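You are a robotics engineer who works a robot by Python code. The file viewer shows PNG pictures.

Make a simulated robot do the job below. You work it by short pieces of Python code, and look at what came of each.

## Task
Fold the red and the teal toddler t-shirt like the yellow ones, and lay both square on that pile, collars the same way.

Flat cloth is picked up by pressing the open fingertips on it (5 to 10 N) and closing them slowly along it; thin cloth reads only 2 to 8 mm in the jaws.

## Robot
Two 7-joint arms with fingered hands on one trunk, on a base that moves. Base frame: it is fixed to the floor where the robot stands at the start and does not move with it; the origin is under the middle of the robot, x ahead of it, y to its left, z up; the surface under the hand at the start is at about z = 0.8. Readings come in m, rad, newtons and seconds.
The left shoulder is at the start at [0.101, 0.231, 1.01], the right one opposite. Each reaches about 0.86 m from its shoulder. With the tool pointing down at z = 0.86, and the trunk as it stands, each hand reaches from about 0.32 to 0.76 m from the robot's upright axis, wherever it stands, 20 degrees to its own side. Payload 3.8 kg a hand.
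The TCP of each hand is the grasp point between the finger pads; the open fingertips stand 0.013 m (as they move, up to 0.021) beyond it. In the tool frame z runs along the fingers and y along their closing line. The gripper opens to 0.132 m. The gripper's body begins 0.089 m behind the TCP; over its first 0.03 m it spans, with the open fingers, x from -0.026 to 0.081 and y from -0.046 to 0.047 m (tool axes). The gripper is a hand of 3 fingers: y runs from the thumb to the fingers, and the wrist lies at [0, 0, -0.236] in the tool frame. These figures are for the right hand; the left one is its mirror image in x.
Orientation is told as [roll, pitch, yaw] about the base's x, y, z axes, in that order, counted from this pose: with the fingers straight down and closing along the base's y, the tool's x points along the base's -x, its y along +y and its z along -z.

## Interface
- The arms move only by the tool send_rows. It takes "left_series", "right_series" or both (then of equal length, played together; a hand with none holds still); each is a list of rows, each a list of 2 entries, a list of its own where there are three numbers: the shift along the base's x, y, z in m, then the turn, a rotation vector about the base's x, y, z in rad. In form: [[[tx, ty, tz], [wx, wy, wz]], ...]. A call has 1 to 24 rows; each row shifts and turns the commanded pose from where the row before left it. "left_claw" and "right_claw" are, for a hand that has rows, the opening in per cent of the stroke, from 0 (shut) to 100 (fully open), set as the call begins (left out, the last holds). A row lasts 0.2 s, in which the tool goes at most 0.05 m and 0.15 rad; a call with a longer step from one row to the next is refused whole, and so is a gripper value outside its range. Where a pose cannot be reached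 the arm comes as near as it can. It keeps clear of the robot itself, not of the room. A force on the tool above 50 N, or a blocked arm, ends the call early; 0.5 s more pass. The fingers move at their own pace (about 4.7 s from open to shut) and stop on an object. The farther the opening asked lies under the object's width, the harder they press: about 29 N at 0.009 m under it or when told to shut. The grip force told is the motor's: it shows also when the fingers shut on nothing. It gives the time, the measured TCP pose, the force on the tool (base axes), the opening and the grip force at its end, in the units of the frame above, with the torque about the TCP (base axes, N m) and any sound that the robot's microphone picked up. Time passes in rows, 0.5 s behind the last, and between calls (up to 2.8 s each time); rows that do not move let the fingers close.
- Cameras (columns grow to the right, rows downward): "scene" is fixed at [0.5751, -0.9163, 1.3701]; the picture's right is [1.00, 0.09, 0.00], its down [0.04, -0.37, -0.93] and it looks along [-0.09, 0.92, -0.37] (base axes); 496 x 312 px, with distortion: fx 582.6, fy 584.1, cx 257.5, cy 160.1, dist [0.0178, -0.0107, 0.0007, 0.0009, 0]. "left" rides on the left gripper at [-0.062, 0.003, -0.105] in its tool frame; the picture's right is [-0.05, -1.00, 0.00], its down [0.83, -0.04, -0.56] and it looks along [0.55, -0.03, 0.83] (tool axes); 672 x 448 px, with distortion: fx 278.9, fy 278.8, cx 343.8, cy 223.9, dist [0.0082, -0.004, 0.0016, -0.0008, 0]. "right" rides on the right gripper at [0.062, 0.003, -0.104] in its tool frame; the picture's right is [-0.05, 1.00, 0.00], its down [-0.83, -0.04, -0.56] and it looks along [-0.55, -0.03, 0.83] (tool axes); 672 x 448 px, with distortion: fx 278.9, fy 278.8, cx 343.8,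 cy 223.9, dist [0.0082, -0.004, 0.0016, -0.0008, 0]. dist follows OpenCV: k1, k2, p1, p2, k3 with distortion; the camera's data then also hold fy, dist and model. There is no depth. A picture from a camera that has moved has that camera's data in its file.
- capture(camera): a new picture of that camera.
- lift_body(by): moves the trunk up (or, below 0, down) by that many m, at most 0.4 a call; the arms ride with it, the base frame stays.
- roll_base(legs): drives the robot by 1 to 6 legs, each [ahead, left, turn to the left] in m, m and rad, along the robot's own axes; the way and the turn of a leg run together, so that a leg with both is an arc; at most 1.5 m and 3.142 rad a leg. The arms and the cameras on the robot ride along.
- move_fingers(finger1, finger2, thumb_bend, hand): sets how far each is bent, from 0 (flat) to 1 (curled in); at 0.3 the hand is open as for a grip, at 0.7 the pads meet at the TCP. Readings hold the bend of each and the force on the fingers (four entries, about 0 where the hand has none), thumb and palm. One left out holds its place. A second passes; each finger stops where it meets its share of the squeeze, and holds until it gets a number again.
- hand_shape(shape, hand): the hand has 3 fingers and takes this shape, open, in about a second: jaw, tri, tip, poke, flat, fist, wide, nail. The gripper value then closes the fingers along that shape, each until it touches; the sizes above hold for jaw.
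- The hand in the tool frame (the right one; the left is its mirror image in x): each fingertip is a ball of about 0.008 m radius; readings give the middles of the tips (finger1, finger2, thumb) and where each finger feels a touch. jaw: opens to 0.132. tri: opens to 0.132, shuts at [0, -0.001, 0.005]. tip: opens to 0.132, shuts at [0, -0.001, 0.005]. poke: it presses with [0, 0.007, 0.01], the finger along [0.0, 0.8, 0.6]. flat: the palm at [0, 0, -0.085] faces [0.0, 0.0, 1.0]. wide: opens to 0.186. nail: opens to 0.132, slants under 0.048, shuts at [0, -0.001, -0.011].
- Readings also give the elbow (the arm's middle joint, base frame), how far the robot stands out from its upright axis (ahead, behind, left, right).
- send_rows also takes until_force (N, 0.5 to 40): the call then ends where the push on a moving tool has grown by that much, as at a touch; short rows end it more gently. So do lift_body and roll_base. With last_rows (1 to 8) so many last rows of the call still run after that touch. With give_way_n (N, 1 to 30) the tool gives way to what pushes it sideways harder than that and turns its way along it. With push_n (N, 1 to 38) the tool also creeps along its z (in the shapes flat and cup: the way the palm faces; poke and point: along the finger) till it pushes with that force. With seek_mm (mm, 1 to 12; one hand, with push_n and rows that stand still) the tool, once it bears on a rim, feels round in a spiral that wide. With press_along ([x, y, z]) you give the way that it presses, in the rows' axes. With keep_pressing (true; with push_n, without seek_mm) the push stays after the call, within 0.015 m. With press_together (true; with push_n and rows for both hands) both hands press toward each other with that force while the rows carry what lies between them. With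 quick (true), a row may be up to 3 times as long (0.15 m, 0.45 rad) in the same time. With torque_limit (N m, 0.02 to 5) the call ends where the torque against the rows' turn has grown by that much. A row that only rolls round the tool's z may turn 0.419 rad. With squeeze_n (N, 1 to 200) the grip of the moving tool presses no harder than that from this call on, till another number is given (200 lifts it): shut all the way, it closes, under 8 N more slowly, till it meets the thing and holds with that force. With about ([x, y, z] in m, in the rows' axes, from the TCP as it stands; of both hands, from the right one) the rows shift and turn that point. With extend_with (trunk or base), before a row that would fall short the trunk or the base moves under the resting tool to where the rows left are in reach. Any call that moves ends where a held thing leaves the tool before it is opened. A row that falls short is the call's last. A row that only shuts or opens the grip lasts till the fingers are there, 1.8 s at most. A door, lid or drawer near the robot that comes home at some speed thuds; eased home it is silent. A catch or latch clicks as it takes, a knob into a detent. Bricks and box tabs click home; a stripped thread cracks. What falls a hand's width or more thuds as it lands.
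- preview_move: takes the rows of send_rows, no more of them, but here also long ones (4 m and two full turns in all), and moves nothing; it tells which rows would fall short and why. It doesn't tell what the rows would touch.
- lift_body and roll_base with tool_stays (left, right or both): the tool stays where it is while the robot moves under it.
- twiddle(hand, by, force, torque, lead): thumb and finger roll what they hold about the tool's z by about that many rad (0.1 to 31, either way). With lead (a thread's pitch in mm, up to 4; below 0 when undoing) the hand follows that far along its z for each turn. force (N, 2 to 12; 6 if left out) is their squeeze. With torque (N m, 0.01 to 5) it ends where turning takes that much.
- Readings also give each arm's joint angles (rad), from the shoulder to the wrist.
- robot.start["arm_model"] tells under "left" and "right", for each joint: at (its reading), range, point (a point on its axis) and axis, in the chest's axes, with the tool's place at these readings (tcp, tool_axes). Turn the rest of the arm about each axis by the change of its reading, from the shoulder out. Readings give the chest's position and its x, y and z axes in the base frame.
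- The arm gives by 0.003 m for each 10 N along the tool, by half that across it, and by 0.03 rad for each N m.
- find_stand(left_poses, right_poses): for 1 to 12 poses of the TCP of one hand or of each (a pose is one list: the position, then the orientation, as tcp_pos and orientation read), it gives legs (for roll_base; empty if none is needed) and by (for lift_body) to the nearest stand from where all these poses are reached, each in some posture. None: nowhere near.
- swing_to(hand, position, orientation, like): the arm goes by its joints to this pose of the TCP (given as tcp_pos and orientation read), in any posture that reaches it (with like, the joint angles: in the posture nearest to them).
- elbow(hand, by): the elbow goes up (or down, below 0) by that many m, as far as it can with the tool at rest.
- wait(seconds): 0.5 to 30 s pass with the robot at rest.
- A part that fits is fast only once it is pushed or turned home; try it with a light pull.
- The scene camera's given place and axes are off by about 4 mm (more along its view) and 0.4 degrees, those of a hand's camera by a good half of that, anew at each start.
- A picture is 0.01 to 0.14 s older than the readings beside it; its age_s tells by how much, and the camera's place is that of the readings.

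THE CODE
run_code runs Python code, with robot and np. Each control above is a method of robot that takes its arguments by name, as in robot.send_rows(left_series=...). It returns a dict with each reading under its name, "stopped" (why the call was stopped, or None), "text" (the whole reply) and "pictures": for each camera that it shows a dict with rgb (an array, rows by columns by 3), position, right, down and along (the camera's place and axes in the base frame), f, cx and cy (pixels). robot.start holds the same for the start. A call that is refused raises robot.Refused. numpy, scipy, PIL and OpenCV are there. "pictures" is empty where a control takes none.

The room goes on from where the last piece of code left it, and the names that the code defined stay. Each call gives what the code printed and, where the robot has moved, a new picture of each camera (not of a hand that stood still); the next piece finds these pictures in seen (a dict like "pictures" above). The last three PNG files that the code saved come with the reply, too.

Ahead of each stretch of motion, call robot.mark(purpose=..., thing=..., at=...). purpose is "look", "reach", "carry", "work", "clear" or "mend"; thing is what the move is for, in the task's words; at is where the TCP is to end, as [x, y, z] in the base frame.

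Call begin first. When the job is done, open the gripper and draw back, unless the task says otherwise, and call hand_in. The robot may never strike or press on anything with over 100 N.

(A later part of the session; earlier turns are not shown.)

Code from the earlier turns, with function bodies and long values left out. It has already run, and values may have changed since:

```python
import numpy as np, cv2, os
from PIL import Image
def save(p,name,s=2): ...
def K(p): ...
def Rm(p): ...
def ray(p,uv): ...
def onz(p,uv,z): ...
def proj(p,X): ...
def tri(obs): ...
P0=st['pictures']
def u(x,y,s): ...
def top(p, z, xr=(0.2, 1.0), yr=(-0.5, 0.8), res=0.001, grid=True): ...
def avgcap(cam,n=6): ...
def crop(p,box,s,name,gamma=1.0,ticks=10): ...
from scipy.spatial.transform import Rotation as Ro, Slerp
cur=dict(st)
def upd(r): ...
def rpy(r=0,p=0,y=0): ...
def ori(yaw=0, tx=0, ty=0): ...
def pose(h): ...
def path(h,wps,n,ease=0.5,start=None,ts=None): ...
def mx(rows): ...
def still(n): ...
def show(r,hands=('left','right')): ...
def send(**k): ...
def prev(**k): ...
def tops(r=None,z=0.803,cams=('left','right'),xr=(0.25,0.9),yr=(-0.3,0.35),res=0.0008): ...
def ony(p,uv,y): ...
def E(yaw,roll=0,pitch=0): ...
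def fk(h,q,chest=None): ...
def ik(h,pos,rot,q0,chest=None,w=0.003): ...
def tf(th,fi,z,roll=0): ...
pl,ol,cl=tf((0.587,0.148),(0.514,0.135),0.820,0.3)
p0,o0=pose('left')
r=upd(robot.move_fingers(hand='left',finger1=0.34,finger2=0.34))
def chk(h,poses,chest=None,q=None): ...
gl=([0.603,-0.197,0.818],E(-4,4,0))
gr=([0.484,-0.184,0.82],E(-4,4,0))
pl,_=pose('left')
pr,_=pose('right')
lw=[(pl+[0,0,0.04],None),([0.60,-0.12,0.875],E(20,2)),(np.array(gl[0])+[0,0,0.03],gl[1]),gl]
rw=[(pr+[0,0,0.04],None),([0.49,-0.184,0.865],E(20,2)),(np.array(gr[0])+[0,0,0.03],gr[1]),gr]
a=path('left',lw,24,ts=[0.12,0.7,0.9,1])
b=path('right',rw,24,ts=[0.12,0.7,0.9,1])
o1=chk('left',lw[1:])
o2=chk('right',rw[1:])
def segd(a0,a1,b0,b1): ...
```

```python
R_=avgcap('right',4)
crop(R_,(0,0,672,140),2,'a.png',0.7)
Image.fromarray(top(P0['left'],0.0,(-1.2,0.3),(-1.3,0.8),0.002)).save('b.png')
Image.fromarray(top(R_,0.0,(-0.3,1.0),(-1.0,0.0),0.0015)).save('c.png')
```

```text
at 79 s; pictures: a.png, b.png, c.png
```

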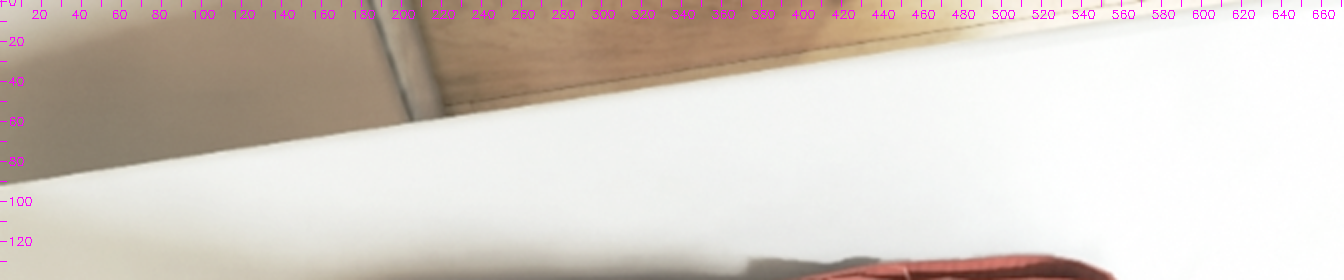

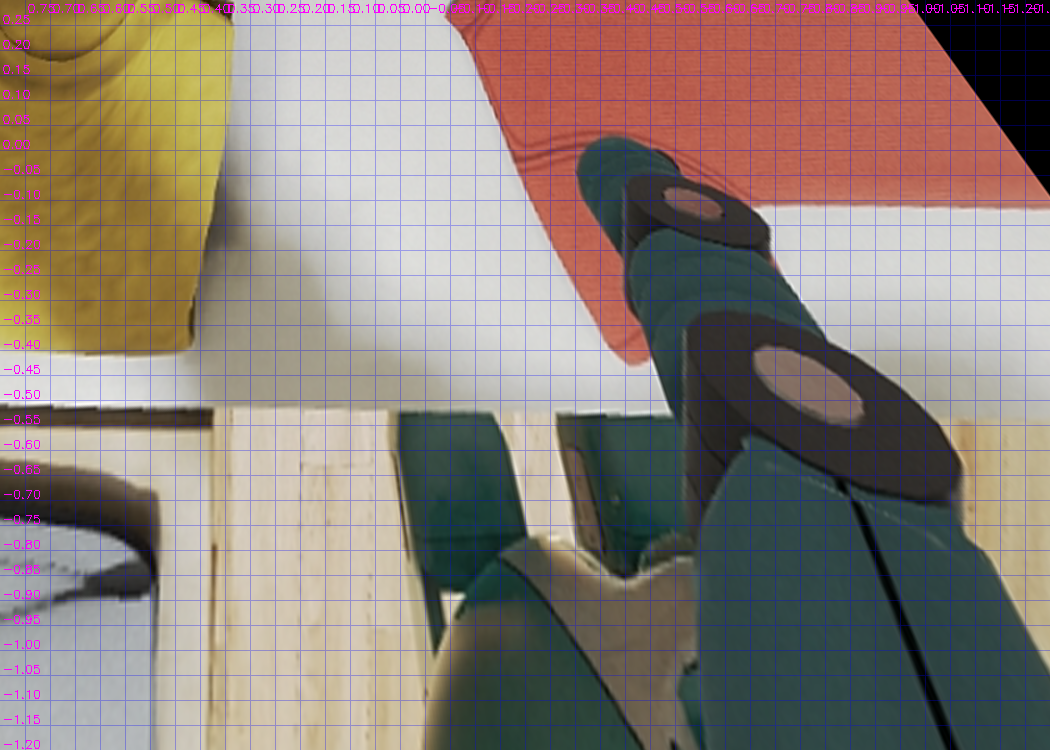

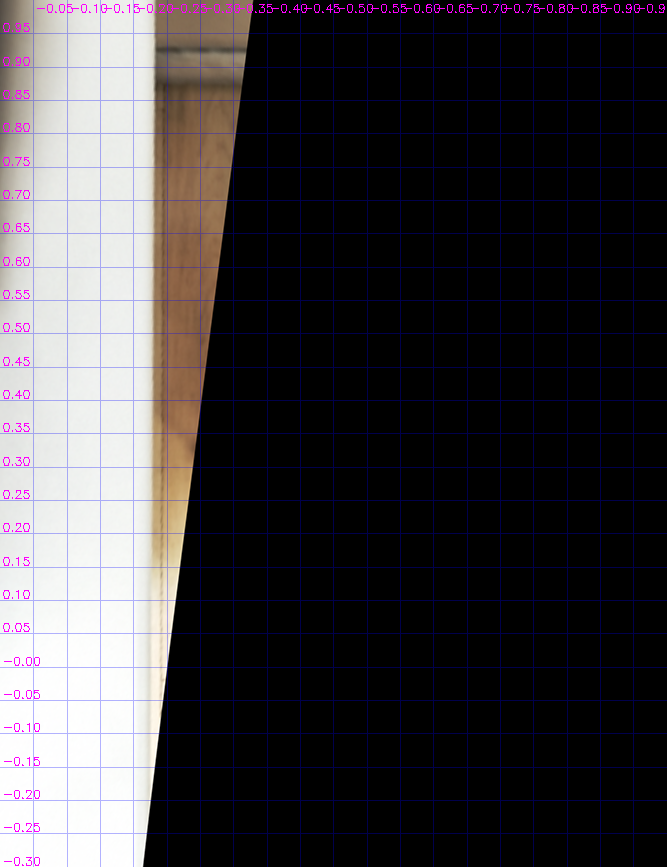

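```python
def chest_at(bx,by,bh):
    x0,y0,h0=cur['robot x, y, heading']
    c=np.array(cur['chest position'])-[x0,y0,0];C=np.array(cur['chest axes']).T
    Rz=Ro.from_euler('z',bh-h0).as_matrix()
    return Rz@c+[bx,by,0],Rz@C
gl=([0.607,-0.197,0.818],E(-4,4,0)); gr=([0.480,-0.184,0.82],E(-4,4,0))
for b in [(0.075,-0.10,0),(0.075,0.003,-0.35),(0.075,-0.08,-0.26),(0.07,-0.06,-0.35)]:
    print(b);ch=chest_at(*b)
    o1=chk('left',[([0.60,-0.1,0.875],E(20,2)),gl,([0.62,0.15,0.84],E(0,-28))],ch);o2=chk('right',[([0.49,-0.184,0.865],E(20,2)),gr,([0.49,0.15,0.84],E(0,-28))],ch)
    print('gap',[round(segd(o1[i][3],o1[i][5],o2[i][3],o2[i][5]),3) for i in (1,2)])
    chk('left',[([0.55,0.0,0.82],E(0,5)),([0.5,0.3,1.05],E(60,0)),([0.36,0.41,0.86],E(86,-25))],ch)
```

```text
(0.075, -0.1, 0)
left [ 0.6   -0.1    0.875] q [ 2.4   0.73 -1.46  1.47 -1.26  1.61  0.03] err 0.0001 sw 0.499 elbow [0.48 0.17 1.1 ]
left [ 0.607 -0.197  0.818] q [ 2.36  0.39 -1.49  1.16 -1.35  1.57 -0.38] err 0.0001 sw 0.551 elbow [0.49 0.06 1.06]
left [0.62 0.15 0.84] q [ 2.01  1.55 -1.37  1.65 -0.96  1.28 -1.08] err 0.0001 sw 0.464 elbow [0.35 0.4  1.06]
right [ 0.49  -0.184  0.865] q [ 2.39  1.11 -1.44  2.1   1.93 -1.47 -0.43] err 0.0001 sw 0.361 elbow [ 0.44 -0.49  1.11]
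right [ 0.48  -0.184  0.82 ] q [ 2.33  1.13 -1.51  2.2   1.81 -1.34  0.05] err 0.0000 sw 0.335 elbow [ 0.44 -0.49  1.1 ]
right [0.49 0.15 0.84] q [ 2.58 -0.39 -1.57  0.32  1.87 -1.94 -0.39] err 0.0439 sw 0.622 elbow [ 0.34 -0.06  1.04]
gap [np.float64(0.111), np.float64(0.113)]
left [0.55 0.   0.82] q [ 2.31  1.03 -1.52  1.92 -1.35  1.52 -0.21] err 0.0001 sw 0.405 elbow [0.46 0.26 1.09]
left [0.5  0.3  1.05] q [ 2.96  1.77 -1.8   1.7  -1.14  2.    0.04] err 0.0203 sw 0.454 elbow [0.27 0.41 1.13]
left [0.36 0.41 0.86] q [ 2.27  2.56 -1.57  2.17 -1.33  1.39  0.04] err 0.0646 sw 0.341 elbow [0.04 0.42 1.05]
(0.075, 0.003, -0.35)
left [ 0.6   -0.1    0.875] q [ 2.38  0.97 -1.49  1.62 -1.25  1.6   0.29] err 0.0001 sw 0.470 elbow [0.56 0.19 1.1 ]
left [ 0.607 -0.197  0.818] q [ 2.31  0.62 -1.52  1.26 -1.33  1.57 -0.16] err 0.0001 sw 0.536 elbow [0.55 0.08 1.07]
left [0.62 0.15 0.84] q [ 2.24  1.98 -1.69  2.02 -1.    1.11 -0.84] err 0.0001 sw 0.381 elbow [0.4  0.46 1.08]
right [ 0.49  -0.184  0.865] q [ 2.37  0.92 -1.42  1.86  1.91 -1.51 -0.82] err 0.0001 sw 0.420 elbow [ 0.33 -0.44  1.1 ]
right [ 0.48  -0.184  0.82 ] q [ 2.31  0.95 -1.49  1.95  1.83 -1.38 -0.37] err 0.0000 sw 0.396 elbow [ 0.33 -0.46  1.09]
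right [0.49 0.15 0.84] q [ 2.72 -0.39 -1.57  0.61  1.95 -1.84 -0.44] err 0.0359 sw 0.609 elbow [ 0.33 -0.04  1.07]
gap [np.float64(0.122), np.float64(0.131)]
left [0.55 0.   0.82] q [ 2.3   1.24 -1.54  2.07 -1.32  1.51  0.09] err 0.0001 sw 0.367 elbow [0.55 0.28 1.09]
left [0.5  0.3  1.05] q [ 1.66  2.32 -0.49  1.92 -0.84  2.    0.25] err 0.0002 sw 0.404 elbow [0.3  0.47 1.15]
left [0.36 0.41 0.86] q [ 2.61  2.56 -1.34  2.5  -1.23  2.    0.8 ] err 0.1594 sw 0.252 elbow [0.24 0.51 1.01]
(0.075, -0.08, -0.26)
left [ 0.6   -0.1    0.875] q [ 2.37  1.08 -1.48  1.74 -1.25  1.6   0.21] err 0.0001 sw 0.446 elbow [0.53 0.18 1.1 ]
left [ 0.607 -0.197  0.818] q [ 2.31  0.74 -1.51  1.47 -1.34  1.55 -0.17] err 0.0000 sw 0.500 elbow [0.55 0.08 1.07]
left [0.62 0.15 0.84] q [ 2.22  1.98 -1.69  1.87 -0.92  1.2  -1.08] err 0.0001 sw 0.416 elbow [0.36 0.4  1.08]
right [ 0.49  -0.184  0.865] q [ 2.42  0.82 -1.44  1.86  1.92 -1.48 -0.63] err 0.0001 sw 0.418 elbow [ 0.39 -0.47  1.11]
right [ 0.48  -0.184  0.82 ] q [ 2.37  0.84 -1.51  1.97  1.84 -1.34 -0.16] err 0.0000 sw 0.393 elbow [ 0.39 -0.48  1.1 ]
right [0.49 0.15 0.84] q [ 2.73 -0.39 -1.57  0.59  1.99 -1.79 -0.37] err 0.0781 sw 0.611 elbow [ 0.33 -0.1   1.07]
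gap [np.float64(0.122), np.float64(0.159)]
left [0.55 0.   0.82] q [ 2.3   1.37 -1.55  2.14 -1.34  1.51 -0.07] err 0.0001 sw 0.349 elbow [0.5  0.27 1.09]
left [0.5  0.3  1.05] q [ 1.62  2.32 -0.57  1.77 -0.94  2.   -0.04] err 0.0002 sw 0.439 elbow [0.26 0.4  1.15]
left [0.36 0.41 0.86] q [ 2.63  2.56 -1.5   2.09 -1.43  2.    0.28] err 0.1630 sw 0.362 elbow [0.2  0.44 1.  ]
(0.07, -0.06, -0.35)
left [ 0.6   -0.1    0.875] q [ 2.36  1.16 -1.49  1.77 -1.24  1.59  0.25] err 0.0001 sw 0.438 elbow [0.55 0.19 1.1 ]
left [ 0.607 -0.197  0.818] q [ 2.29  0.82 -1.52  1.5  -1.34  1.55 -0.13] err 0.0000 sw 0.495 elbow [0.56 0.08 1.07]
left [0.62 0.15 0.84] q [ 2.28  2.09 -1.76  1.93 -0.96  1.2  -1.03] err 0.0001 sw 0.403 elbow [0.36 0.41 1.07]
right [ 0.49  -0.184  0.865] q [ 2.41  0.75 -1.43  1.77  1.92 -1.49 -0.73] err 0.0001 sw 0.438 elbow [ 0.36 -0.46  1.11]
right [ 0.48  -0.184  0.82 ] q [ 2.37  0.77 -1.5   1.88  1.84 -1.35 -0.27] err 0.0000 sw 0.414 elbow [ 0.36 -0.47  1.09]
right [0.49 0.15 0.84] q [ 2.78 -0.39 -1.57  0.65  2.02 -1.74 -0.4 ] err 0.0823 sw 0.607 elbow [ 0.31 -0.1   1.08]
gap [np.float64(0.123), np.float64(0.169)]
left [0.55 0.   0.82] q [ 2.3   1.44 -1.57  2.18 -1.33  1.51 -0.02] err 0.0001 sw 0.341 elbow [0.52 0.27 1.09]
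left [0.5  0.3  1.05] q [ 1.72  2.43 -0.68  1.82 -0.92  2.   -0.02] err 0.0001 sw 0.428 elbow [0.26 0.41 1.15]
left [0.36 0.41 0.86] q [ 2.55  2.56 -1.43  2.28 -1.39  2.    0.55] err 0.1895 sw 0.313 elbow [0.23 0.44 1.01]
at 79 s; pictures: none, as the robot has not moved
```

```python
for b in [(0.075,-0.05,0),(0.075,0.003,-0.14)]:
    print(b);ch=chest_at(*b)
    o1=chk('left',[([0.60,-0.1,0.875],E(20,2)),gl,([0.62,0.13,0.84],E(0,-15))],ch);o2=chk('right',[([0.49,-0.184,0.865],E(20,2)),gr,([0.49,0.0,0.95],E(0,-8)),([0.495,0.13,0.84],E(0,-15))],ch)
    print('gap',[round(segd(o1[i][3],o1[i][5],o2[j][3],o2[j][5]),3) for i,j in ((1,1),(2,3))])
for b in [(0,0.003,0),(-0.08,0.003,0),(0.0,0.003,0.45),(-0.03,0.0,0.3)]:
    print(b);ch=chest_at(*b)
    chk('left',[([0.55,0.0,0.82],E(0,5)),([0.55,0.2,1.02],E(40,0)),([0.48,0.4,1.05],E(86,-15)),([0.42,0.4,0.95],E(86,-25)),([0.36,0.41,0.86],E(86,-25))],ch)
```

```text
(0.075, -0.05, 0)
left [ 0.6   -0.1    0.875] q [ 2.42  0.58 -1.46  1.33 -1.26  1.62  0.04] err 0.0001 sw 0.525 elbow [0.49 0.17 1.1 ]
left [ 0.607 -0.197  0.818] q [ 2.38  0.2  -1.49  0.9  -1.33  1.6  -0.45] err 0.0001 sw 0.584 elbow [0.47 0.05 1.06]
left [0.62 0.13 0.84] q [ 2.14  1.34 -1.39  1.73 -1.2   1.37 -0.72] err 0.0001 sw 0.448 elbow [0.41 0.4  1.06]
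right [ 0.49  -0.184  0.865] q [ 2.35  1.27 -1.42  2.16  1.93 -1.49 -0.52] err 0.0001 sw 0.344 elbow [ 0.41 -0.48  1.11]
right [ 0.48  -0.184  0.82 ] q [ 2.28  1.29 -1.48  2.26  1.81 -1.36 -0.06] err 0.0000 sw 0.319 elbow [ 0.41 -0.49  1.09]
right [0.49 0.   0.95] q [ 2.63  0.59 -1.42  1.57  2.07 -1.73 -0.02] err 0.0001 sw 0.481 elbow [ 0.46 -0.26  1.16]
right [0.495 0.13  0.84 ] q [ 2.55  0.02 -1.56  0.97  1.97 -1.72 -0.14] err 0.0001 sw 0.577 elbow [ 0.43 -0.1   1.09]
gap [np.float64(0.107), np.float64(0.088)]
(0.075, 0.003, -0.14)
left [ 0.6   -0.1    0.875] q [ 2.41  0.64 -1.47  1.35 -1.25  1.61  0.14] err 0.0001 sw 0.522 elbow [0.51 0.18 1.1 ]
left [ 0.607 -0.197  0.818] q [ 2.37  0.24 -1.51  0.87 -1.33  1.6  -0.38] err 0.0001 sw 0.587 elbow [0.49 0.06 1.06]
left [0.62 0.13 0.84] q [ 2.16  1.46 -1.44  1.86 -1.2   1.31 -0.57] err 0.0001 sw 0.418 elbow [0.44 0.43 1.07]
right [ 0.49  -0.184  0.865] q [ 2.33  1.22 -1.41  2.07  1.92 -1.51 -0.71] err 0.0001 sw 0.368 elbow [ 0.36 -0.46  1.1 ]
right [ 0.48  -0.184  0.82 ] q [ 2.27  1.26 -1.47  2.17  1.82 -1.38 -0.26] err 0.0000 sw 0.343 elbow [ 0.36 -0.47  1.09]
right [0.49 0.   0.95] q [ 2.64  0.58 -1.42  1.58  2.06 -1.72 -0.14] err 0.0001 sw 0.478 elbow [ 0.42 -0.26  1.17]
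right [0.495 0.13  0.84 ] q [ 2.57  0.03 -1.55  1.07  1.96 -1.69 -0.18] err 0.0001 sw 0.564 elbow [ 0.42 -0.1   1.1 ]
gap [np.float64(0.111), np.float64(0.1)]
(0, 0.003, 0)
left [0.55 0.   0.82] q [ 2.33  0.65 -1.53  1.37 -1.34  1.56 -0.36] err 0.0001 sw 0.517 elbow [0.42 0.25 1.07]
left [0.55 0.2  1.02] q [ 2.58  1.16 -1.47  1.39 -1.15  1.88 -0.04] err 0.0000 sw 0.515 elbow [0.34 0.39 1.16]
left [0.48 0.4  1.05] q [ 2.65  1.79 -1.42  1.71 -1.28  1.87  0.47] err 0.0000 sw 0.452 elbow [0.2  0.52 1.12]
left [0.42 0.4  0.95] q [ 2.62  2.21 -1.54  2.25 -1.38  1.54  0.54] err 0.0000 sw 0.322 elbow [0.08 0.55 1.05]
left [0.36 0.41 0.86] q [ 2.55  2.51 -1.72  2.5  -1.53  1.37  0.45] err 0.0000 sw 0.254 elbow [-0.01  0.54  1.01]
(-0.08, 0.003, 0)
left [0.55 0.   0.82] q [ 2.32  0.47 -1.56  0.87 -1.34  1.6  -0.69] err 0.0003 sw 0.588 elbow [0.34 0.19 1.06]
left [0.55 0.2  1.02] q [ 2.56  0.92 -1.53  0.88 -1.23  1.9  -0.33] err 0.0000 sw 0.586 elbow [0.3  0.32 1.15]
left [0.48 0.4  1.05] q [ 2.63  1.59 -1.51  1.4  -1.34  1.79  0.33] err 0.0001 sw 0.512 elbow [0.17 0.49 1.14]
left [0.42 0.4  0.95] q [ 2.55  1.99 -1.6   2.02 -1.43  1.43  0.51] err 0.0001 sw 0.381 elbow [0.07 0.54 1.08]
left [0.36 0.41 0.86] q [ 2.46  2.23 -1.75  2.29 -1.56  1.23  0.52] err 0.0000 sw 0.310 elbow [-0.01  0.55  1.05]
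(0.0, 0.003, 0.45)
left [0.55 0.   0.82] q [ 2.48 -0.23 -1.53  0.32 -1.29  1.64 -0.96] err 0.0020 sw 0.621 elbow [0.29 0.13 1.04]
left [0.55 0.2  1.02] q [ 2.65  0.32 -1.48  0.52 -1.17  1.89 -0.51] err 0.0001 sw 0.614 elbow [0.28 0.27 1.15]
left [0.48 0.4  1.05] q [ 2.64  1.1  -1.5   1.31 -1.2   1.65  0.29] err 0.0001 sw 0.529 elbow [0.15 0.48 1.17]
left [0.42 0.4  0.95] q [ 2.5   1.46 -1.52  1.96 -1.36  1.28  0.53] err 0.0001 sw 0.396 elbow [0.06 0.55 1.13]
left [0.36 0.41 0.86] q [ 2.36  1.66 -1.61  2.25 -1.53  1.1   0.61] err 0.0000 sw 0.322 elbow [0.   0.56 1.1 ]
(-0.03, 0.0, 0.3)
left [0.55 0.   0.82] q [ 2.41  0.01 -1.54  0.52 -1.32  1.63 -0.86] err 0.0007 sw 0.614 elbow [0.31 0.15 1.05]
left [0.55 0.2  1.02] q [ 2.61  0.52 -1.5   0.64 -1.2   1.89 -0.45] err 0.0001 sw 0.607 elbow [0.28 0.29 1.15]
left [0.48 0.4  1.05] q [ 2.62  1.25 -1.51  1.33 -1.24  1.69  0.31] err 0.0001 sw 0.524 elbow [0.16 0.49 1.16]
left [0.42 0.4  0.95] q [ 2.5   1.63 -1.54  1.97 -1.38  1.31  0.53] err 0.0001 sw 0.392 elbow [0.06 0.55 1.12]
left [0.36 0.41 0.86] q [ 2.37  1.84 -1.64  2.26 -1.54  1.12  0.59] err 0.0000 sw 0.318 elbow [-0.    0.56  1.09]
at 79 s; pictures: none, as the robot has not moved
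```

```python
robot.mark(purpose='clear',thing='red t-shirt',at=[0.55,0.14,0.87])
pl,ol=pose('left');pr,orr=pose('right')
r=send(left_series=path('left',[(pl+[0,0,0.055],ol)],3),right_series=path('right',[(pr+[0,0,0.055],orr)],3))
robot.mark(purpose='reach',thing='red t-shirt, hem corners',at=[0.607,-0.197,0.82])
r=upd(robot.roll_base(legs=[[0,0,-0.14]]));show(r);print(r['robot x, y, heading'])
a=path('left',[([0.607,-0.185,0.868],E(-4,3))],17);b=path('right',[([0.480,-0.18,0.868],E(-4,3))],17)
print(mx(a),mx(b));p=prev(left_series=a,right_series=b)
if 'every row' in p['text']:
    r=send(left_series=a,right_series=b,left_claw=25,right_claw=25)
    print(r['left_joint angles'],r['right_joint angles'])
    tops(z=0.806)
```

```text
t 79.8 stopped stopped in row 3 (right hand): the held thing left the tool; the commanded pose is now the measured one
left pos [0.5497, 0.1411, 0.8613] ori [1.9, -0.1, 100.2] F [-0.1, 0.1, 0.2] w 0.0914 g 0.0 ff [0.1, 0.1, 0.0, 0.0, 0.0, 0.0]
right pos [0.5526, -0.1757, 0.8657] ori [0.9, 0.0, 85.5] F [0.0, 0.1, 0.1] w 0.108 g 0.1 ff [0.0, 0.0, 0.1, 0.0, 0.0, 0.0]
t 80.7 stopped None
left pos [0.5648, 0.071, 0.8613] ori [1.9, -0.2, 91.9] F [0.0, -0.3, 0.3] w 0.0914 g 0.0 ff [0.0, 0.0, 0.0, 0.0, 0.0, 0.0]
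right pos [0.5227, -0.2431, 0.8659] ori [0.9, -0.1, 77.2] F [0.1, 0.1, 0.0] w 0.108 g 0.1 ff [0.0, 0.1, 0.0, 0.1, 0.0, 0.1]
[0.0722, -0.0015, -0.145]
(np.float64(0.0196), np.float64(0.126)) (np.float64(0.0058), np.float64(0.107))
every row is in reach
left fingertips at the last pose, as now bent (base frame): [[0.624, -0.118, 0.867], [0.6, -0.117, 0.867], [0.605, -0.222, 0.861]]
right fingertips at the last pose, as now bent (base frame): [[0.473, -0.117, 0.866], [0.497, -0.119, 0.866], [0.476, -0.241, 0.861]]
t 84.6 stopped None
left pos [0.607, -0.1843, 0.8682] ori [3.1, 0.1, -3.8] F [-0.4, -0.1, 0.4] w 0.0331 g 0.1 ff [0.0, 0.0, 0.1, 0.1, 0.0, 0.0]
right pos [0.4809, -0.1788, 0.8676] ori [3.1, 0.0, -4.0] F [0.0, 0.5, -0.1] w 0.0328 g 0.0 ff [0.0, 0.0, 0.1, 0.0, 0.0, 0.0]
[2.417, 0.316, -1.435, 0.922, -1.321, 1.679, -0.367] [2.346, 1.237, -1.412, 2.119, 1.922, -1.484, -0.257]
at 85 s; pictures: scene, right, left, top_left.png, top_right.png
```

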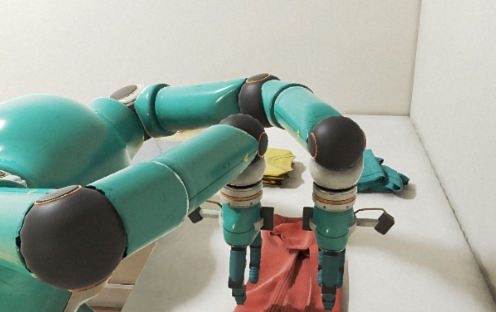

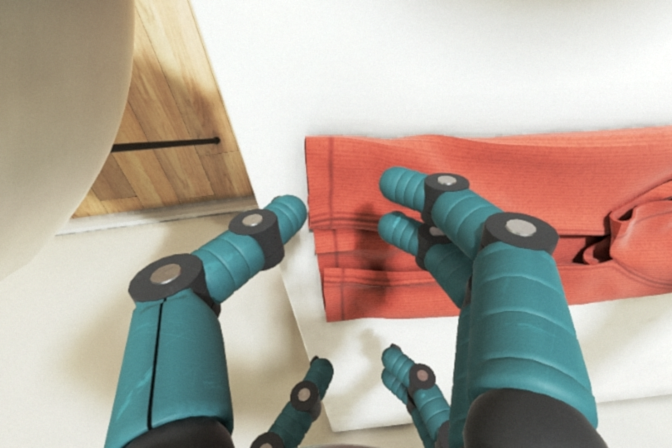

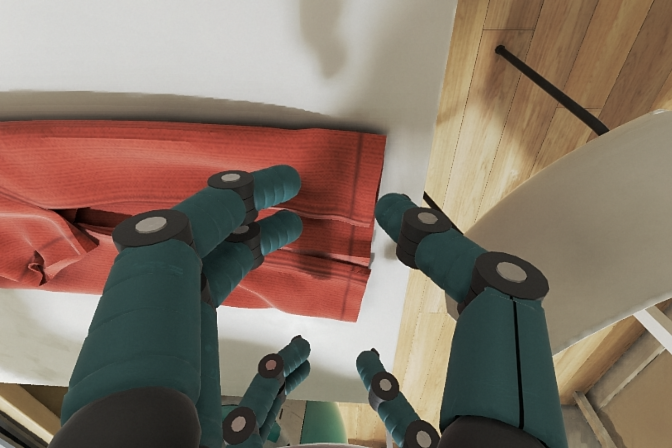

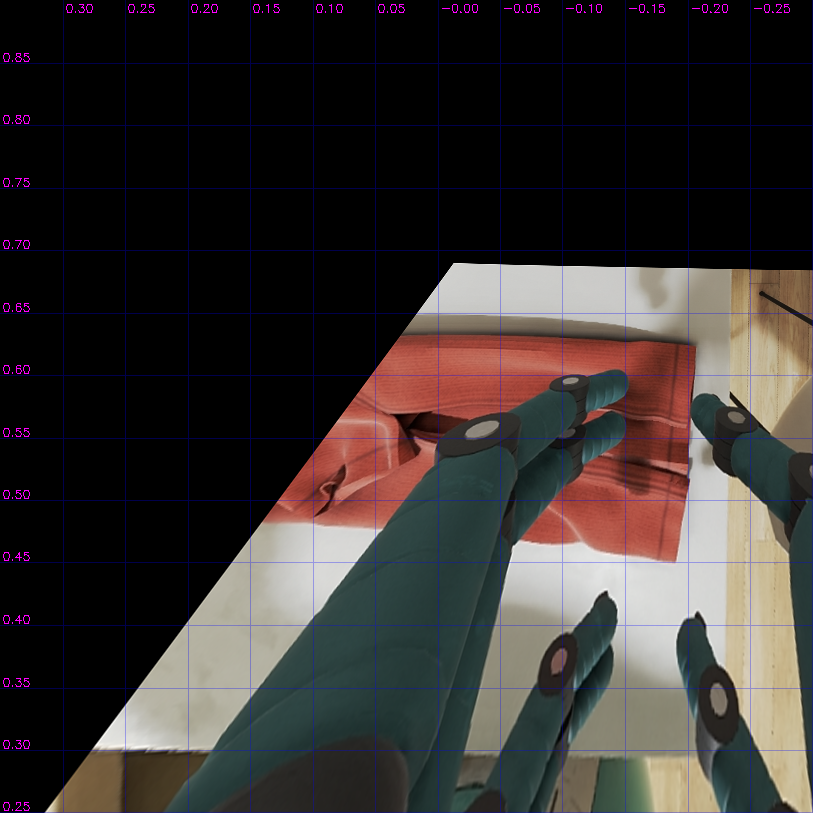

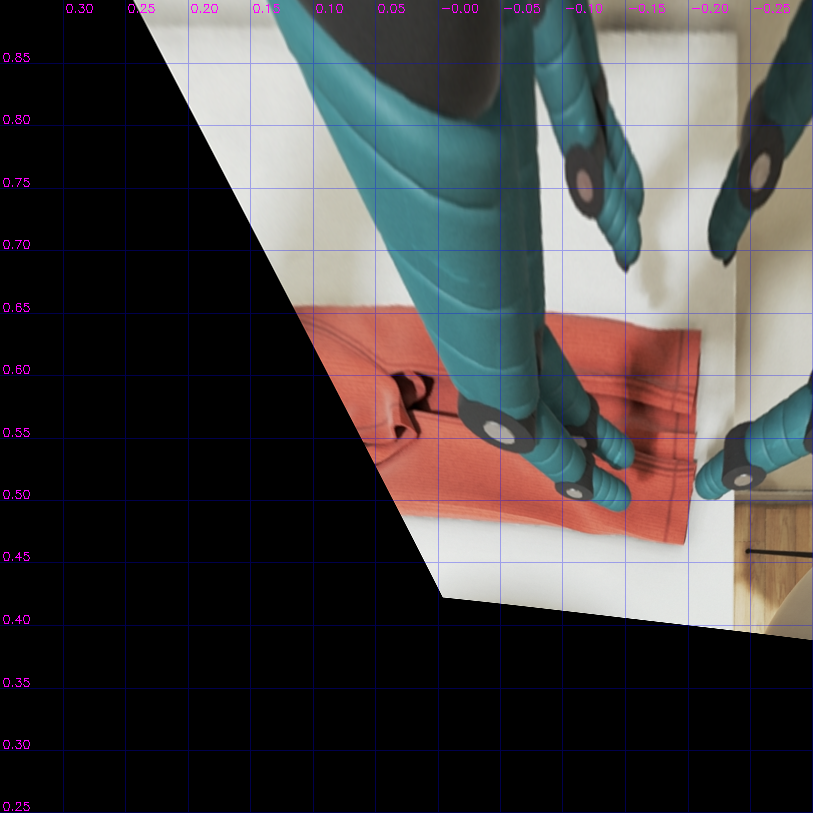

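```python
a=path('left',[([0.603,-0.194,0.8215],E(-4,3))],4);b=path('right',[([0.486,-0.189,0.823],E(-5,3))],4)
r=send(left_series=a,right_series=b)
r=send(left_series=still(6),right_series=still(6),push_n=7)
print(r['left_moment'],r['right_moment'],r['left_joint angles'],[l for l in r['text'].split('\n') if 'reach' in l])
```

```text
t 85.9 stopped None
left pos [0.6033, -0.1939, 0.8206] ori [3.0, 0.1, -4.2] F [-0.1, -0.1, 0.3] w 0.0331 g 0.0 ff [0.0, 0.0, 0.1, 0.0, 0.0, 0.0]
right pos [0.4857, -0.1893, 0.8231] ori [3.0, 0.0, -5.0] F [0.2, 0.3, 0.1] w 0.0331 g 0.1 ff [0.1, 0.0, 0.0, 0.0, 0.0, 0.0]
t 87.6 stopped None
left pos [0.6034, -0.1935, 0.8149] ori [3.1, 0.0, -4.2] F [0.5, 0.3, 7.7] w 0.0335 g 0.2 ff [0.1, 0.0, 0.0, 0.0, 1.6, 0.1]
right pos [0.4855, -0.1882, 0.817] ori [3.3, -0.3, -5.0] F [-0.3, -0.8, 9.0] w 0.0335 g 0.0 ff [0.0, 0.0, 0.0, 0.0, 1.8, 0.0]
[0.06, 0.03, -0.01] [0.06, -0.02, 0.01] [2.342, 0.284, -1.466, 0.946, -1.367, 1.597, -0.342] []
at 88 s; pictures: scene, right, left
```

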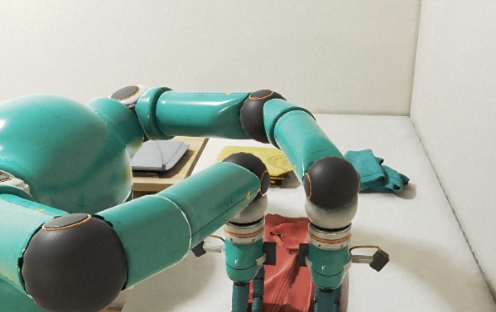

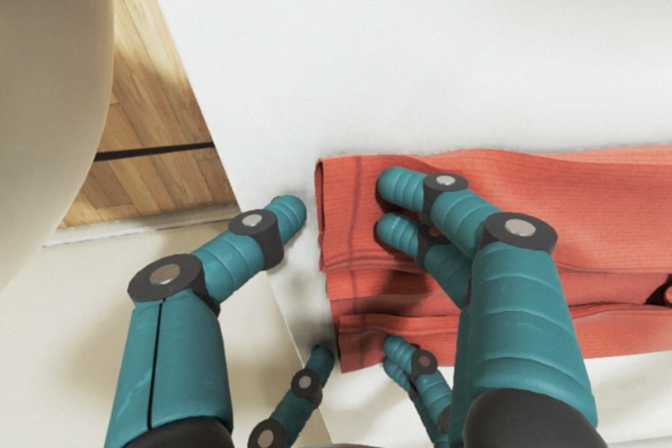

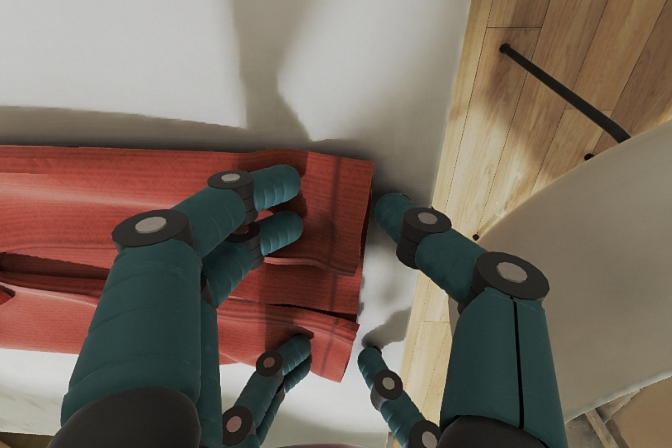

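```python
robot.mark(purpose='work',thing='red t-shirt, pinch the hem',at=[0.604,-0.178,0.815])
rows=[[[0.0002,0.0026,0],[0,0,0]] for i in range(6)]+still(3)
r=send(left_series=rows,right_series=rows,push_n=8,left_claw=0,right_claw=0,squeeze_n=14)
print(r['left_fingertips'],r['right_fingertips'])
R_=avgcap('right',3);L_=avgcap('left',3)
crop(R_,(260,120,440,400),3,'a.png',0.8);crop(L_,(240,120,440,400),3,'b.png',0.7)
```

```text
t 89.9 stopped None
left pos [0.6039, -0.1777, 0.8156] ori [3.1, -0.2, -4.3] F [-0.7, 0.5, 6.8] w 0.0 g 14.0 ff [0.0, 0.0, 0.0, 0.1, 0.1, 0.1]
right pos [0.4867, -0.1727, 0.8183] ori [3.3, -0.3, -4.9] F [-0.4, 1.1, 6.4] w 0.0 g 14.4 ff [0.0, 0.0, 0.1, 0.0, 0.0, 0.1]
[[-0.012, 0.0053, 0.0064], [0.0117, 0.0083, 0.0049], [0.0, -0.0068, 0.0046]] [[0.0122, 0.0048, 0.0049], [-0.012, 0.0074, 0.0056], [-0.0001, -0.0093, 0.0055]]
at 90 s; pictures: scene, right, left, a.png, b.png
```

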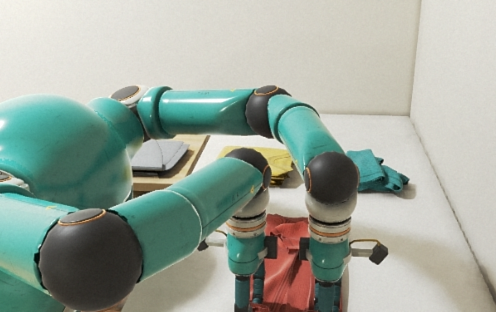

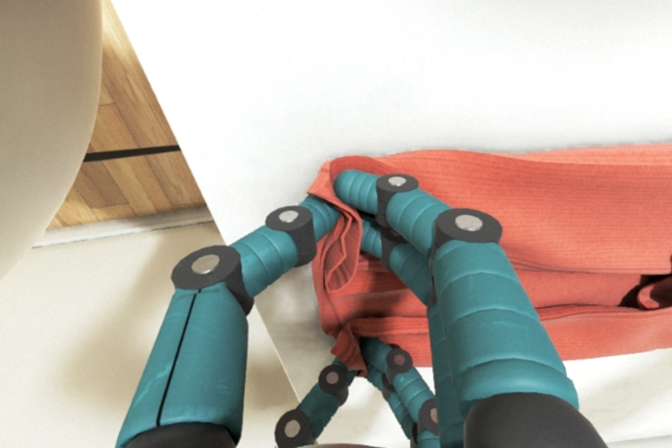

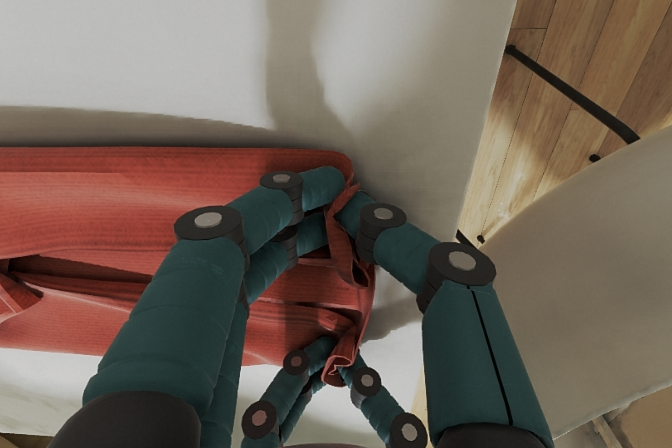

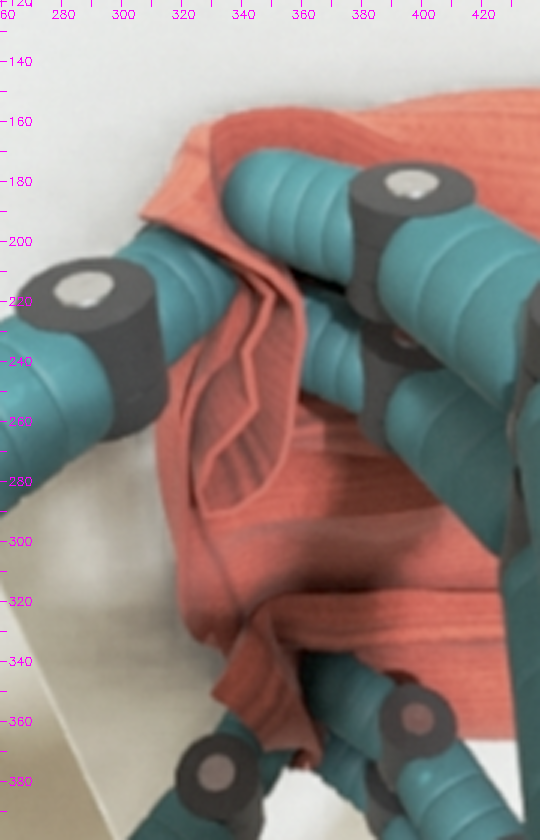

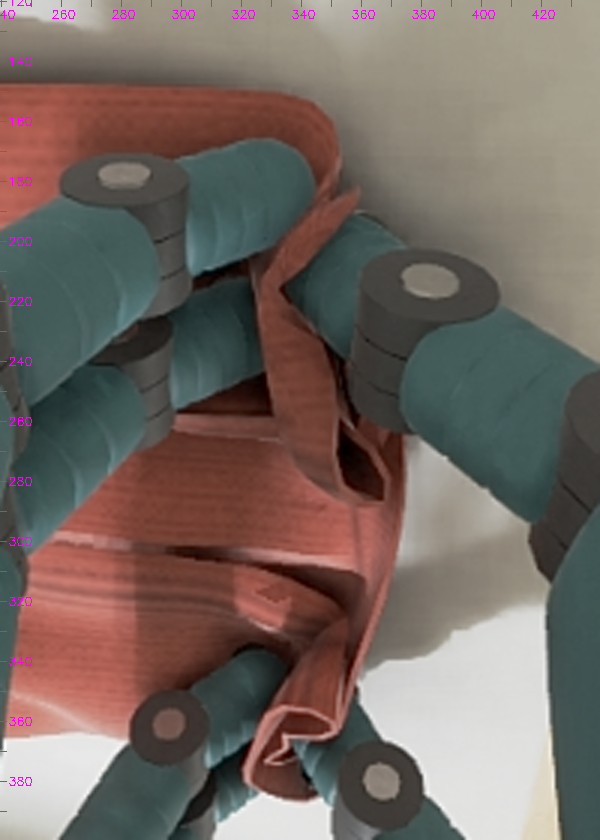

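```python
robot.mark(purpose='work',thing='red t-shirt, fold in half',at=[0.62,0.143,0.835])
ts=[0.25,0.5,0.75,1]
a=path('left',[([0.607,-0.125,0.915],E(-3,-3)),([0.612,-0.015,0.955],E(-2,-8)),([0.617,0.095,0.915],E(-1,-13)),([0.620,0.14,0.84],E(0,-16))],24,ts=ts)
b=path('right',[([0.490,-0.120,0.917],E(-3,-3)),([0.495,-0.010,0.957],E(-2,-8)),([0.500,0.10,0.917],E(-1,-13)),([0.503,0.145,0.842],E(0,-16))],24,ts=ts)
print(mx(a),mx(b));p=prev(left_series=a,right_series=b)
if 'every row' in p['text']:
    r=send(left_series=a,right_series=b);print(r['right_joint angles'])
    tops(z=0.81)
```

```text
(np.float64(0.0274), np.float64(0.02)) (np.float64(0.0274), np.float64(0.021))
every row is in reach
left fingertips at the last pose, as now bent (base frame): [[0.633, 0.143, 0.829], [0.609, 0.146, 0.83], [0.621, 0.132, 0.834]]
right fingertips at the last pose, as now bent (base frame): [[0.491, 0.148, 0.833], [0.515, 0.15, 0.832], [0.503, 0.134, 0.837]]
t 95.3 stopped None
left pos [0.6204, 0.1398, 0.8361] ori [-16.1, 0.1, -0.2] F [0.1, -0.1, 0.4] w 0.0 g 14.2 ff [0.0, 0.0, 0.0, 0.0, 0.0, 0.1]
right pos [0.5025, 0.1444, 0.8387] ori [-16.2, 0.2, 0.1] F [0.1, -1.4, 0.1] w 0.0 g 13.7 ff [0.1, 0.0, 0.0, 0.0, 0.0, 0.0]
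[2.553, -0.065, -1.513, 0.904, 1.908, -1.759, -0.244]
at 96 s; pictures: scene, right, left, top_left.png, top_right.png
```

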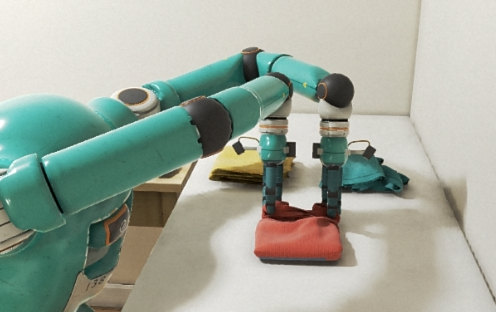

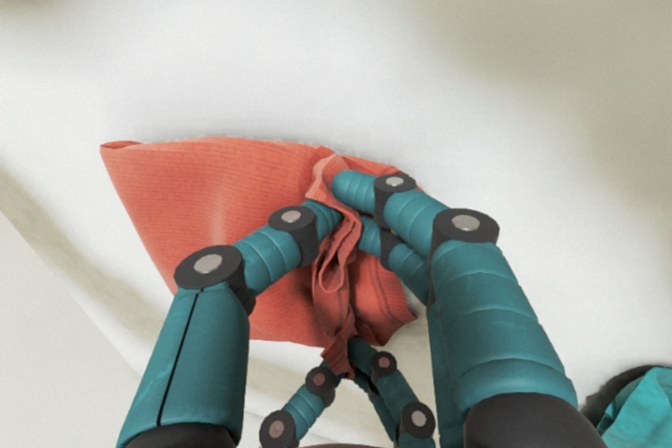

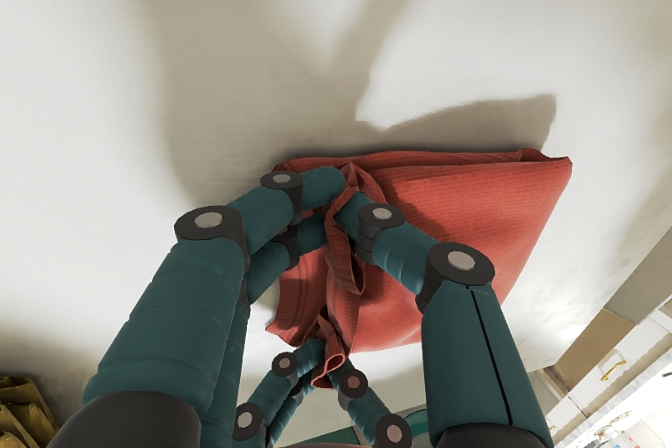

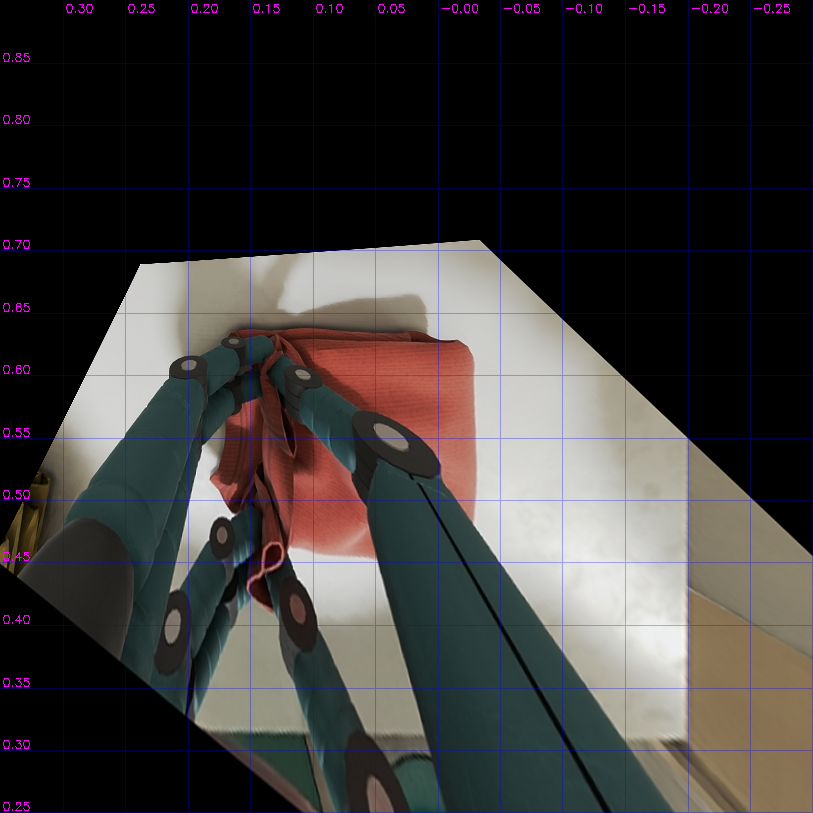

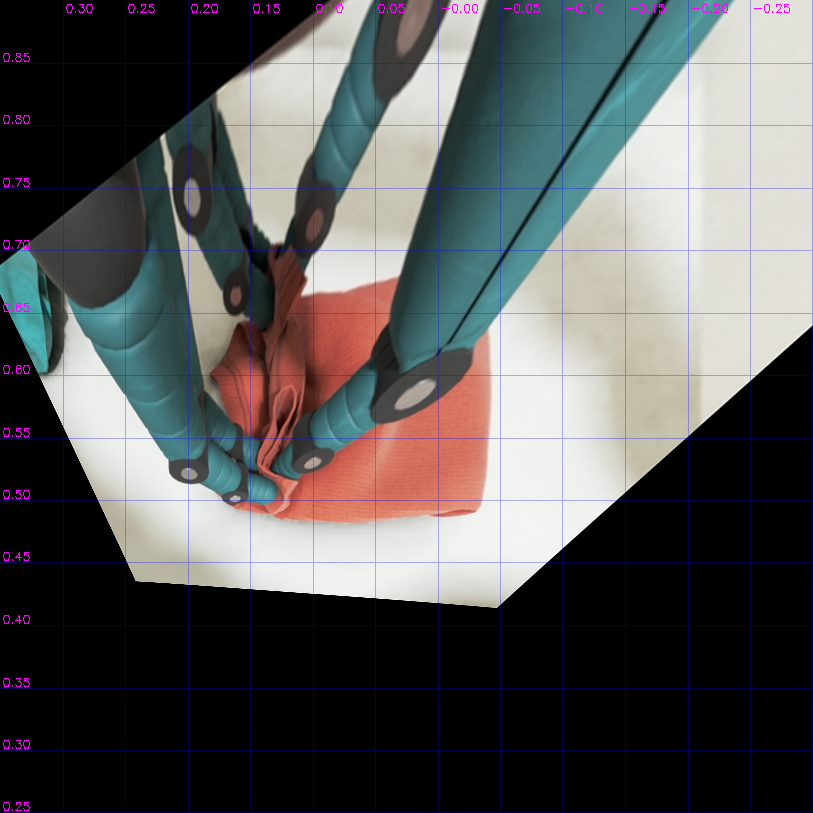

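```python
S=avgcap('scene');crop(S,(235,185,365,280),8,'a.png',0.8)
R_=avgcap('right',3);L_=avgcap('left',3)
crop(R_,(80,120,450,400),3,'b.png',0.8);crop(L_,(240,120,600,400),3,'c.png',0.7)
print(tri([(S,(255,251)),(R_,(101,147))]))
print(tri([(S,(341,249)),(L_,(570,160))]))
```

```text
(array([ 0.48513654, -0.0053072 ,  0.82574413]), [array([ 0.5, -0.1]), array([-0.8, -1.5])])
(array([0.63684819, 0.01005394, 0.82986926]), [array([-0.9, -0.3]), array([ 1.4, -3.2])])
at 100 s; pictures: a.png, b.png, c.png
```

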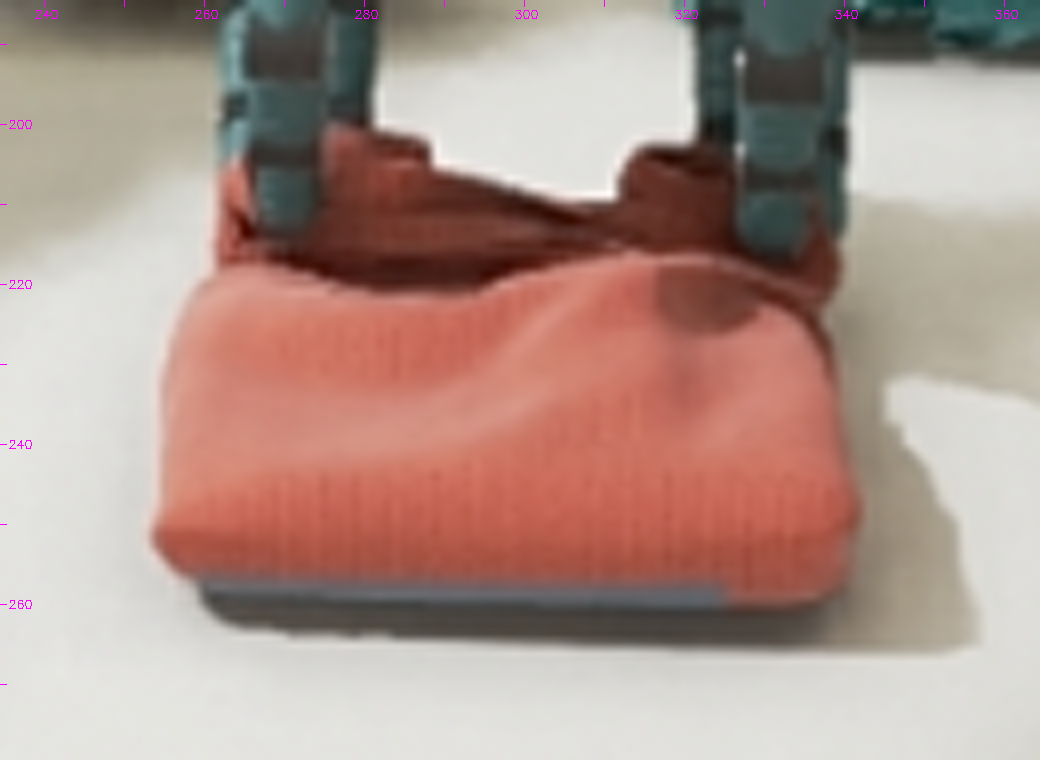

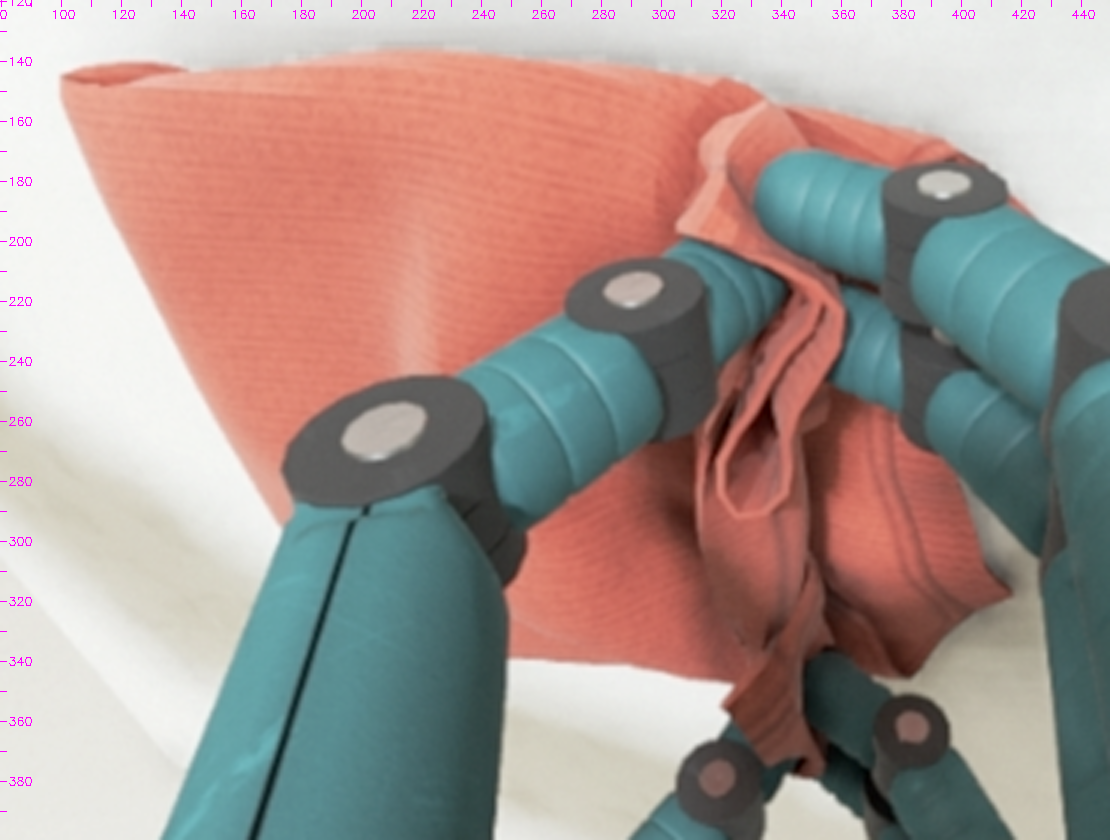

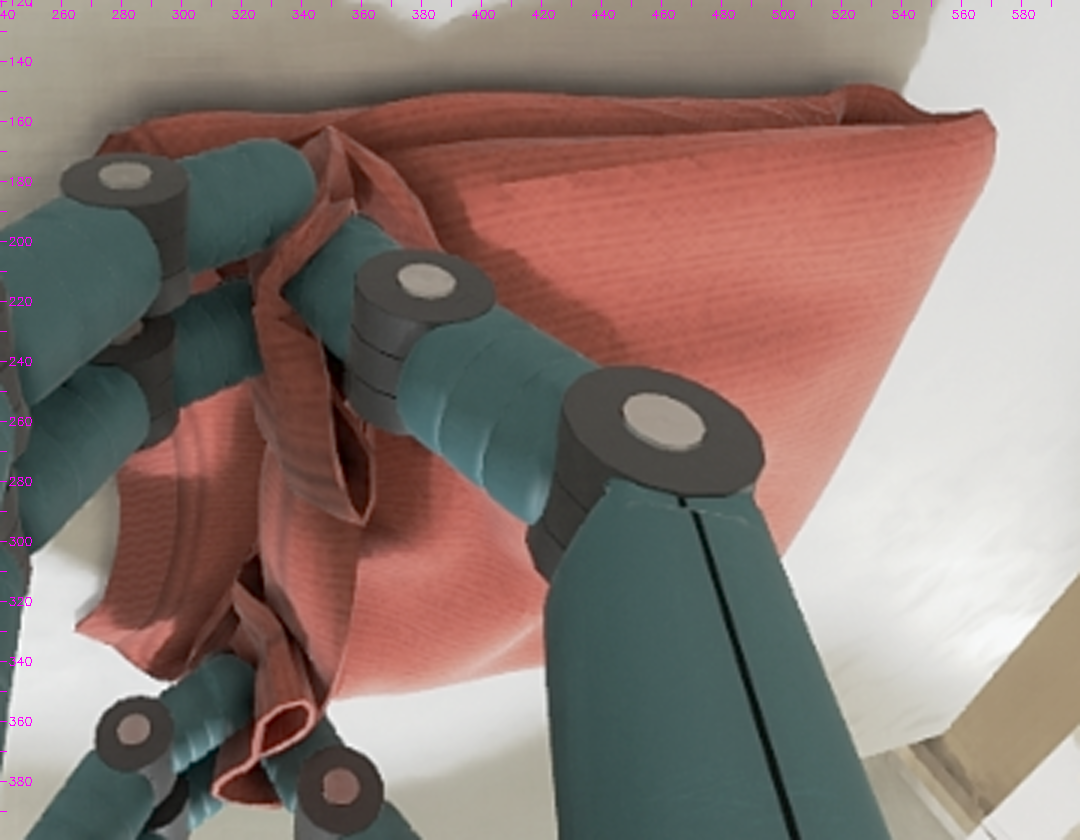

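```python
robot.mark(purpose='clear',thing='red t-shirt, hem',at=[0.62,0.18,0.88])
ts=[0.33,0.55,0.75,1]
a=path('left',[([0.620,0.157,0.841],E(0,-4)),([0.620,0.177,0.841],E(0,2)),([0.620,0.186,0.822],E(0,4)),([0.620,0.186,0.875],E(0,4))],18,ts=ts,ease=0.1)
b=path('right',[([0.503,0.161,0.843],E(0,-4)),([0.503,0.181,0.843],E(0,2)),([0.503,0.190,0.824],E(0,4)),([0.503,0.19,0.875],E(0,4))],18,ts=ts,ease=0.1)
print(mx(a),mx(b));p=prev(left_series=a,right_series=b)
if 'every row' in p['text']:
    r=send(left_series=a,right_series=b,left_claw=25,right_claw=25,squeeze_n=200)
    S=avgcap('scene');crop(S,(235,175,365,280),8,'a.png',0.8)
```

```text
(np.float64(0.018), np.float64(0.037)) (np.float64(0.0174), np.float64(0.037))
every row is in reach
left fingertips at the last pose, as now bent (base frame): [[0.632, 0.192, 0.87], [0.608, 0.193, 0.871], [0.62, 0.18, 0.87]]
right fingertips at the last pose, as now bent (base frame): [[0.491, 0.195, 0.871], [0.515, 0.197, 0.87], [0.503, 0.183, 0.87]]
t 103.7 stopped None
left pos [0.6204, 0.1863, 0.8758] ori [3.7, -0.1, 0.1] F [0.3, 0.2, 0.3] w 0.0338 g 0.0 ff [0.1, 0.1, 0.0, 0.0, 0.0, 0.0]
right pos [0.5036, 0.1902, 0.8747] ori [3.8, 0.1, -0.3] F [0.4, 0.2, -0.2] w 0.0338 g 0.0 ff [0.1, 0.1, 0.0, 0.0, 0.1, 0.1]
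at 104 s; pictures: scene, right, left, a.png
```

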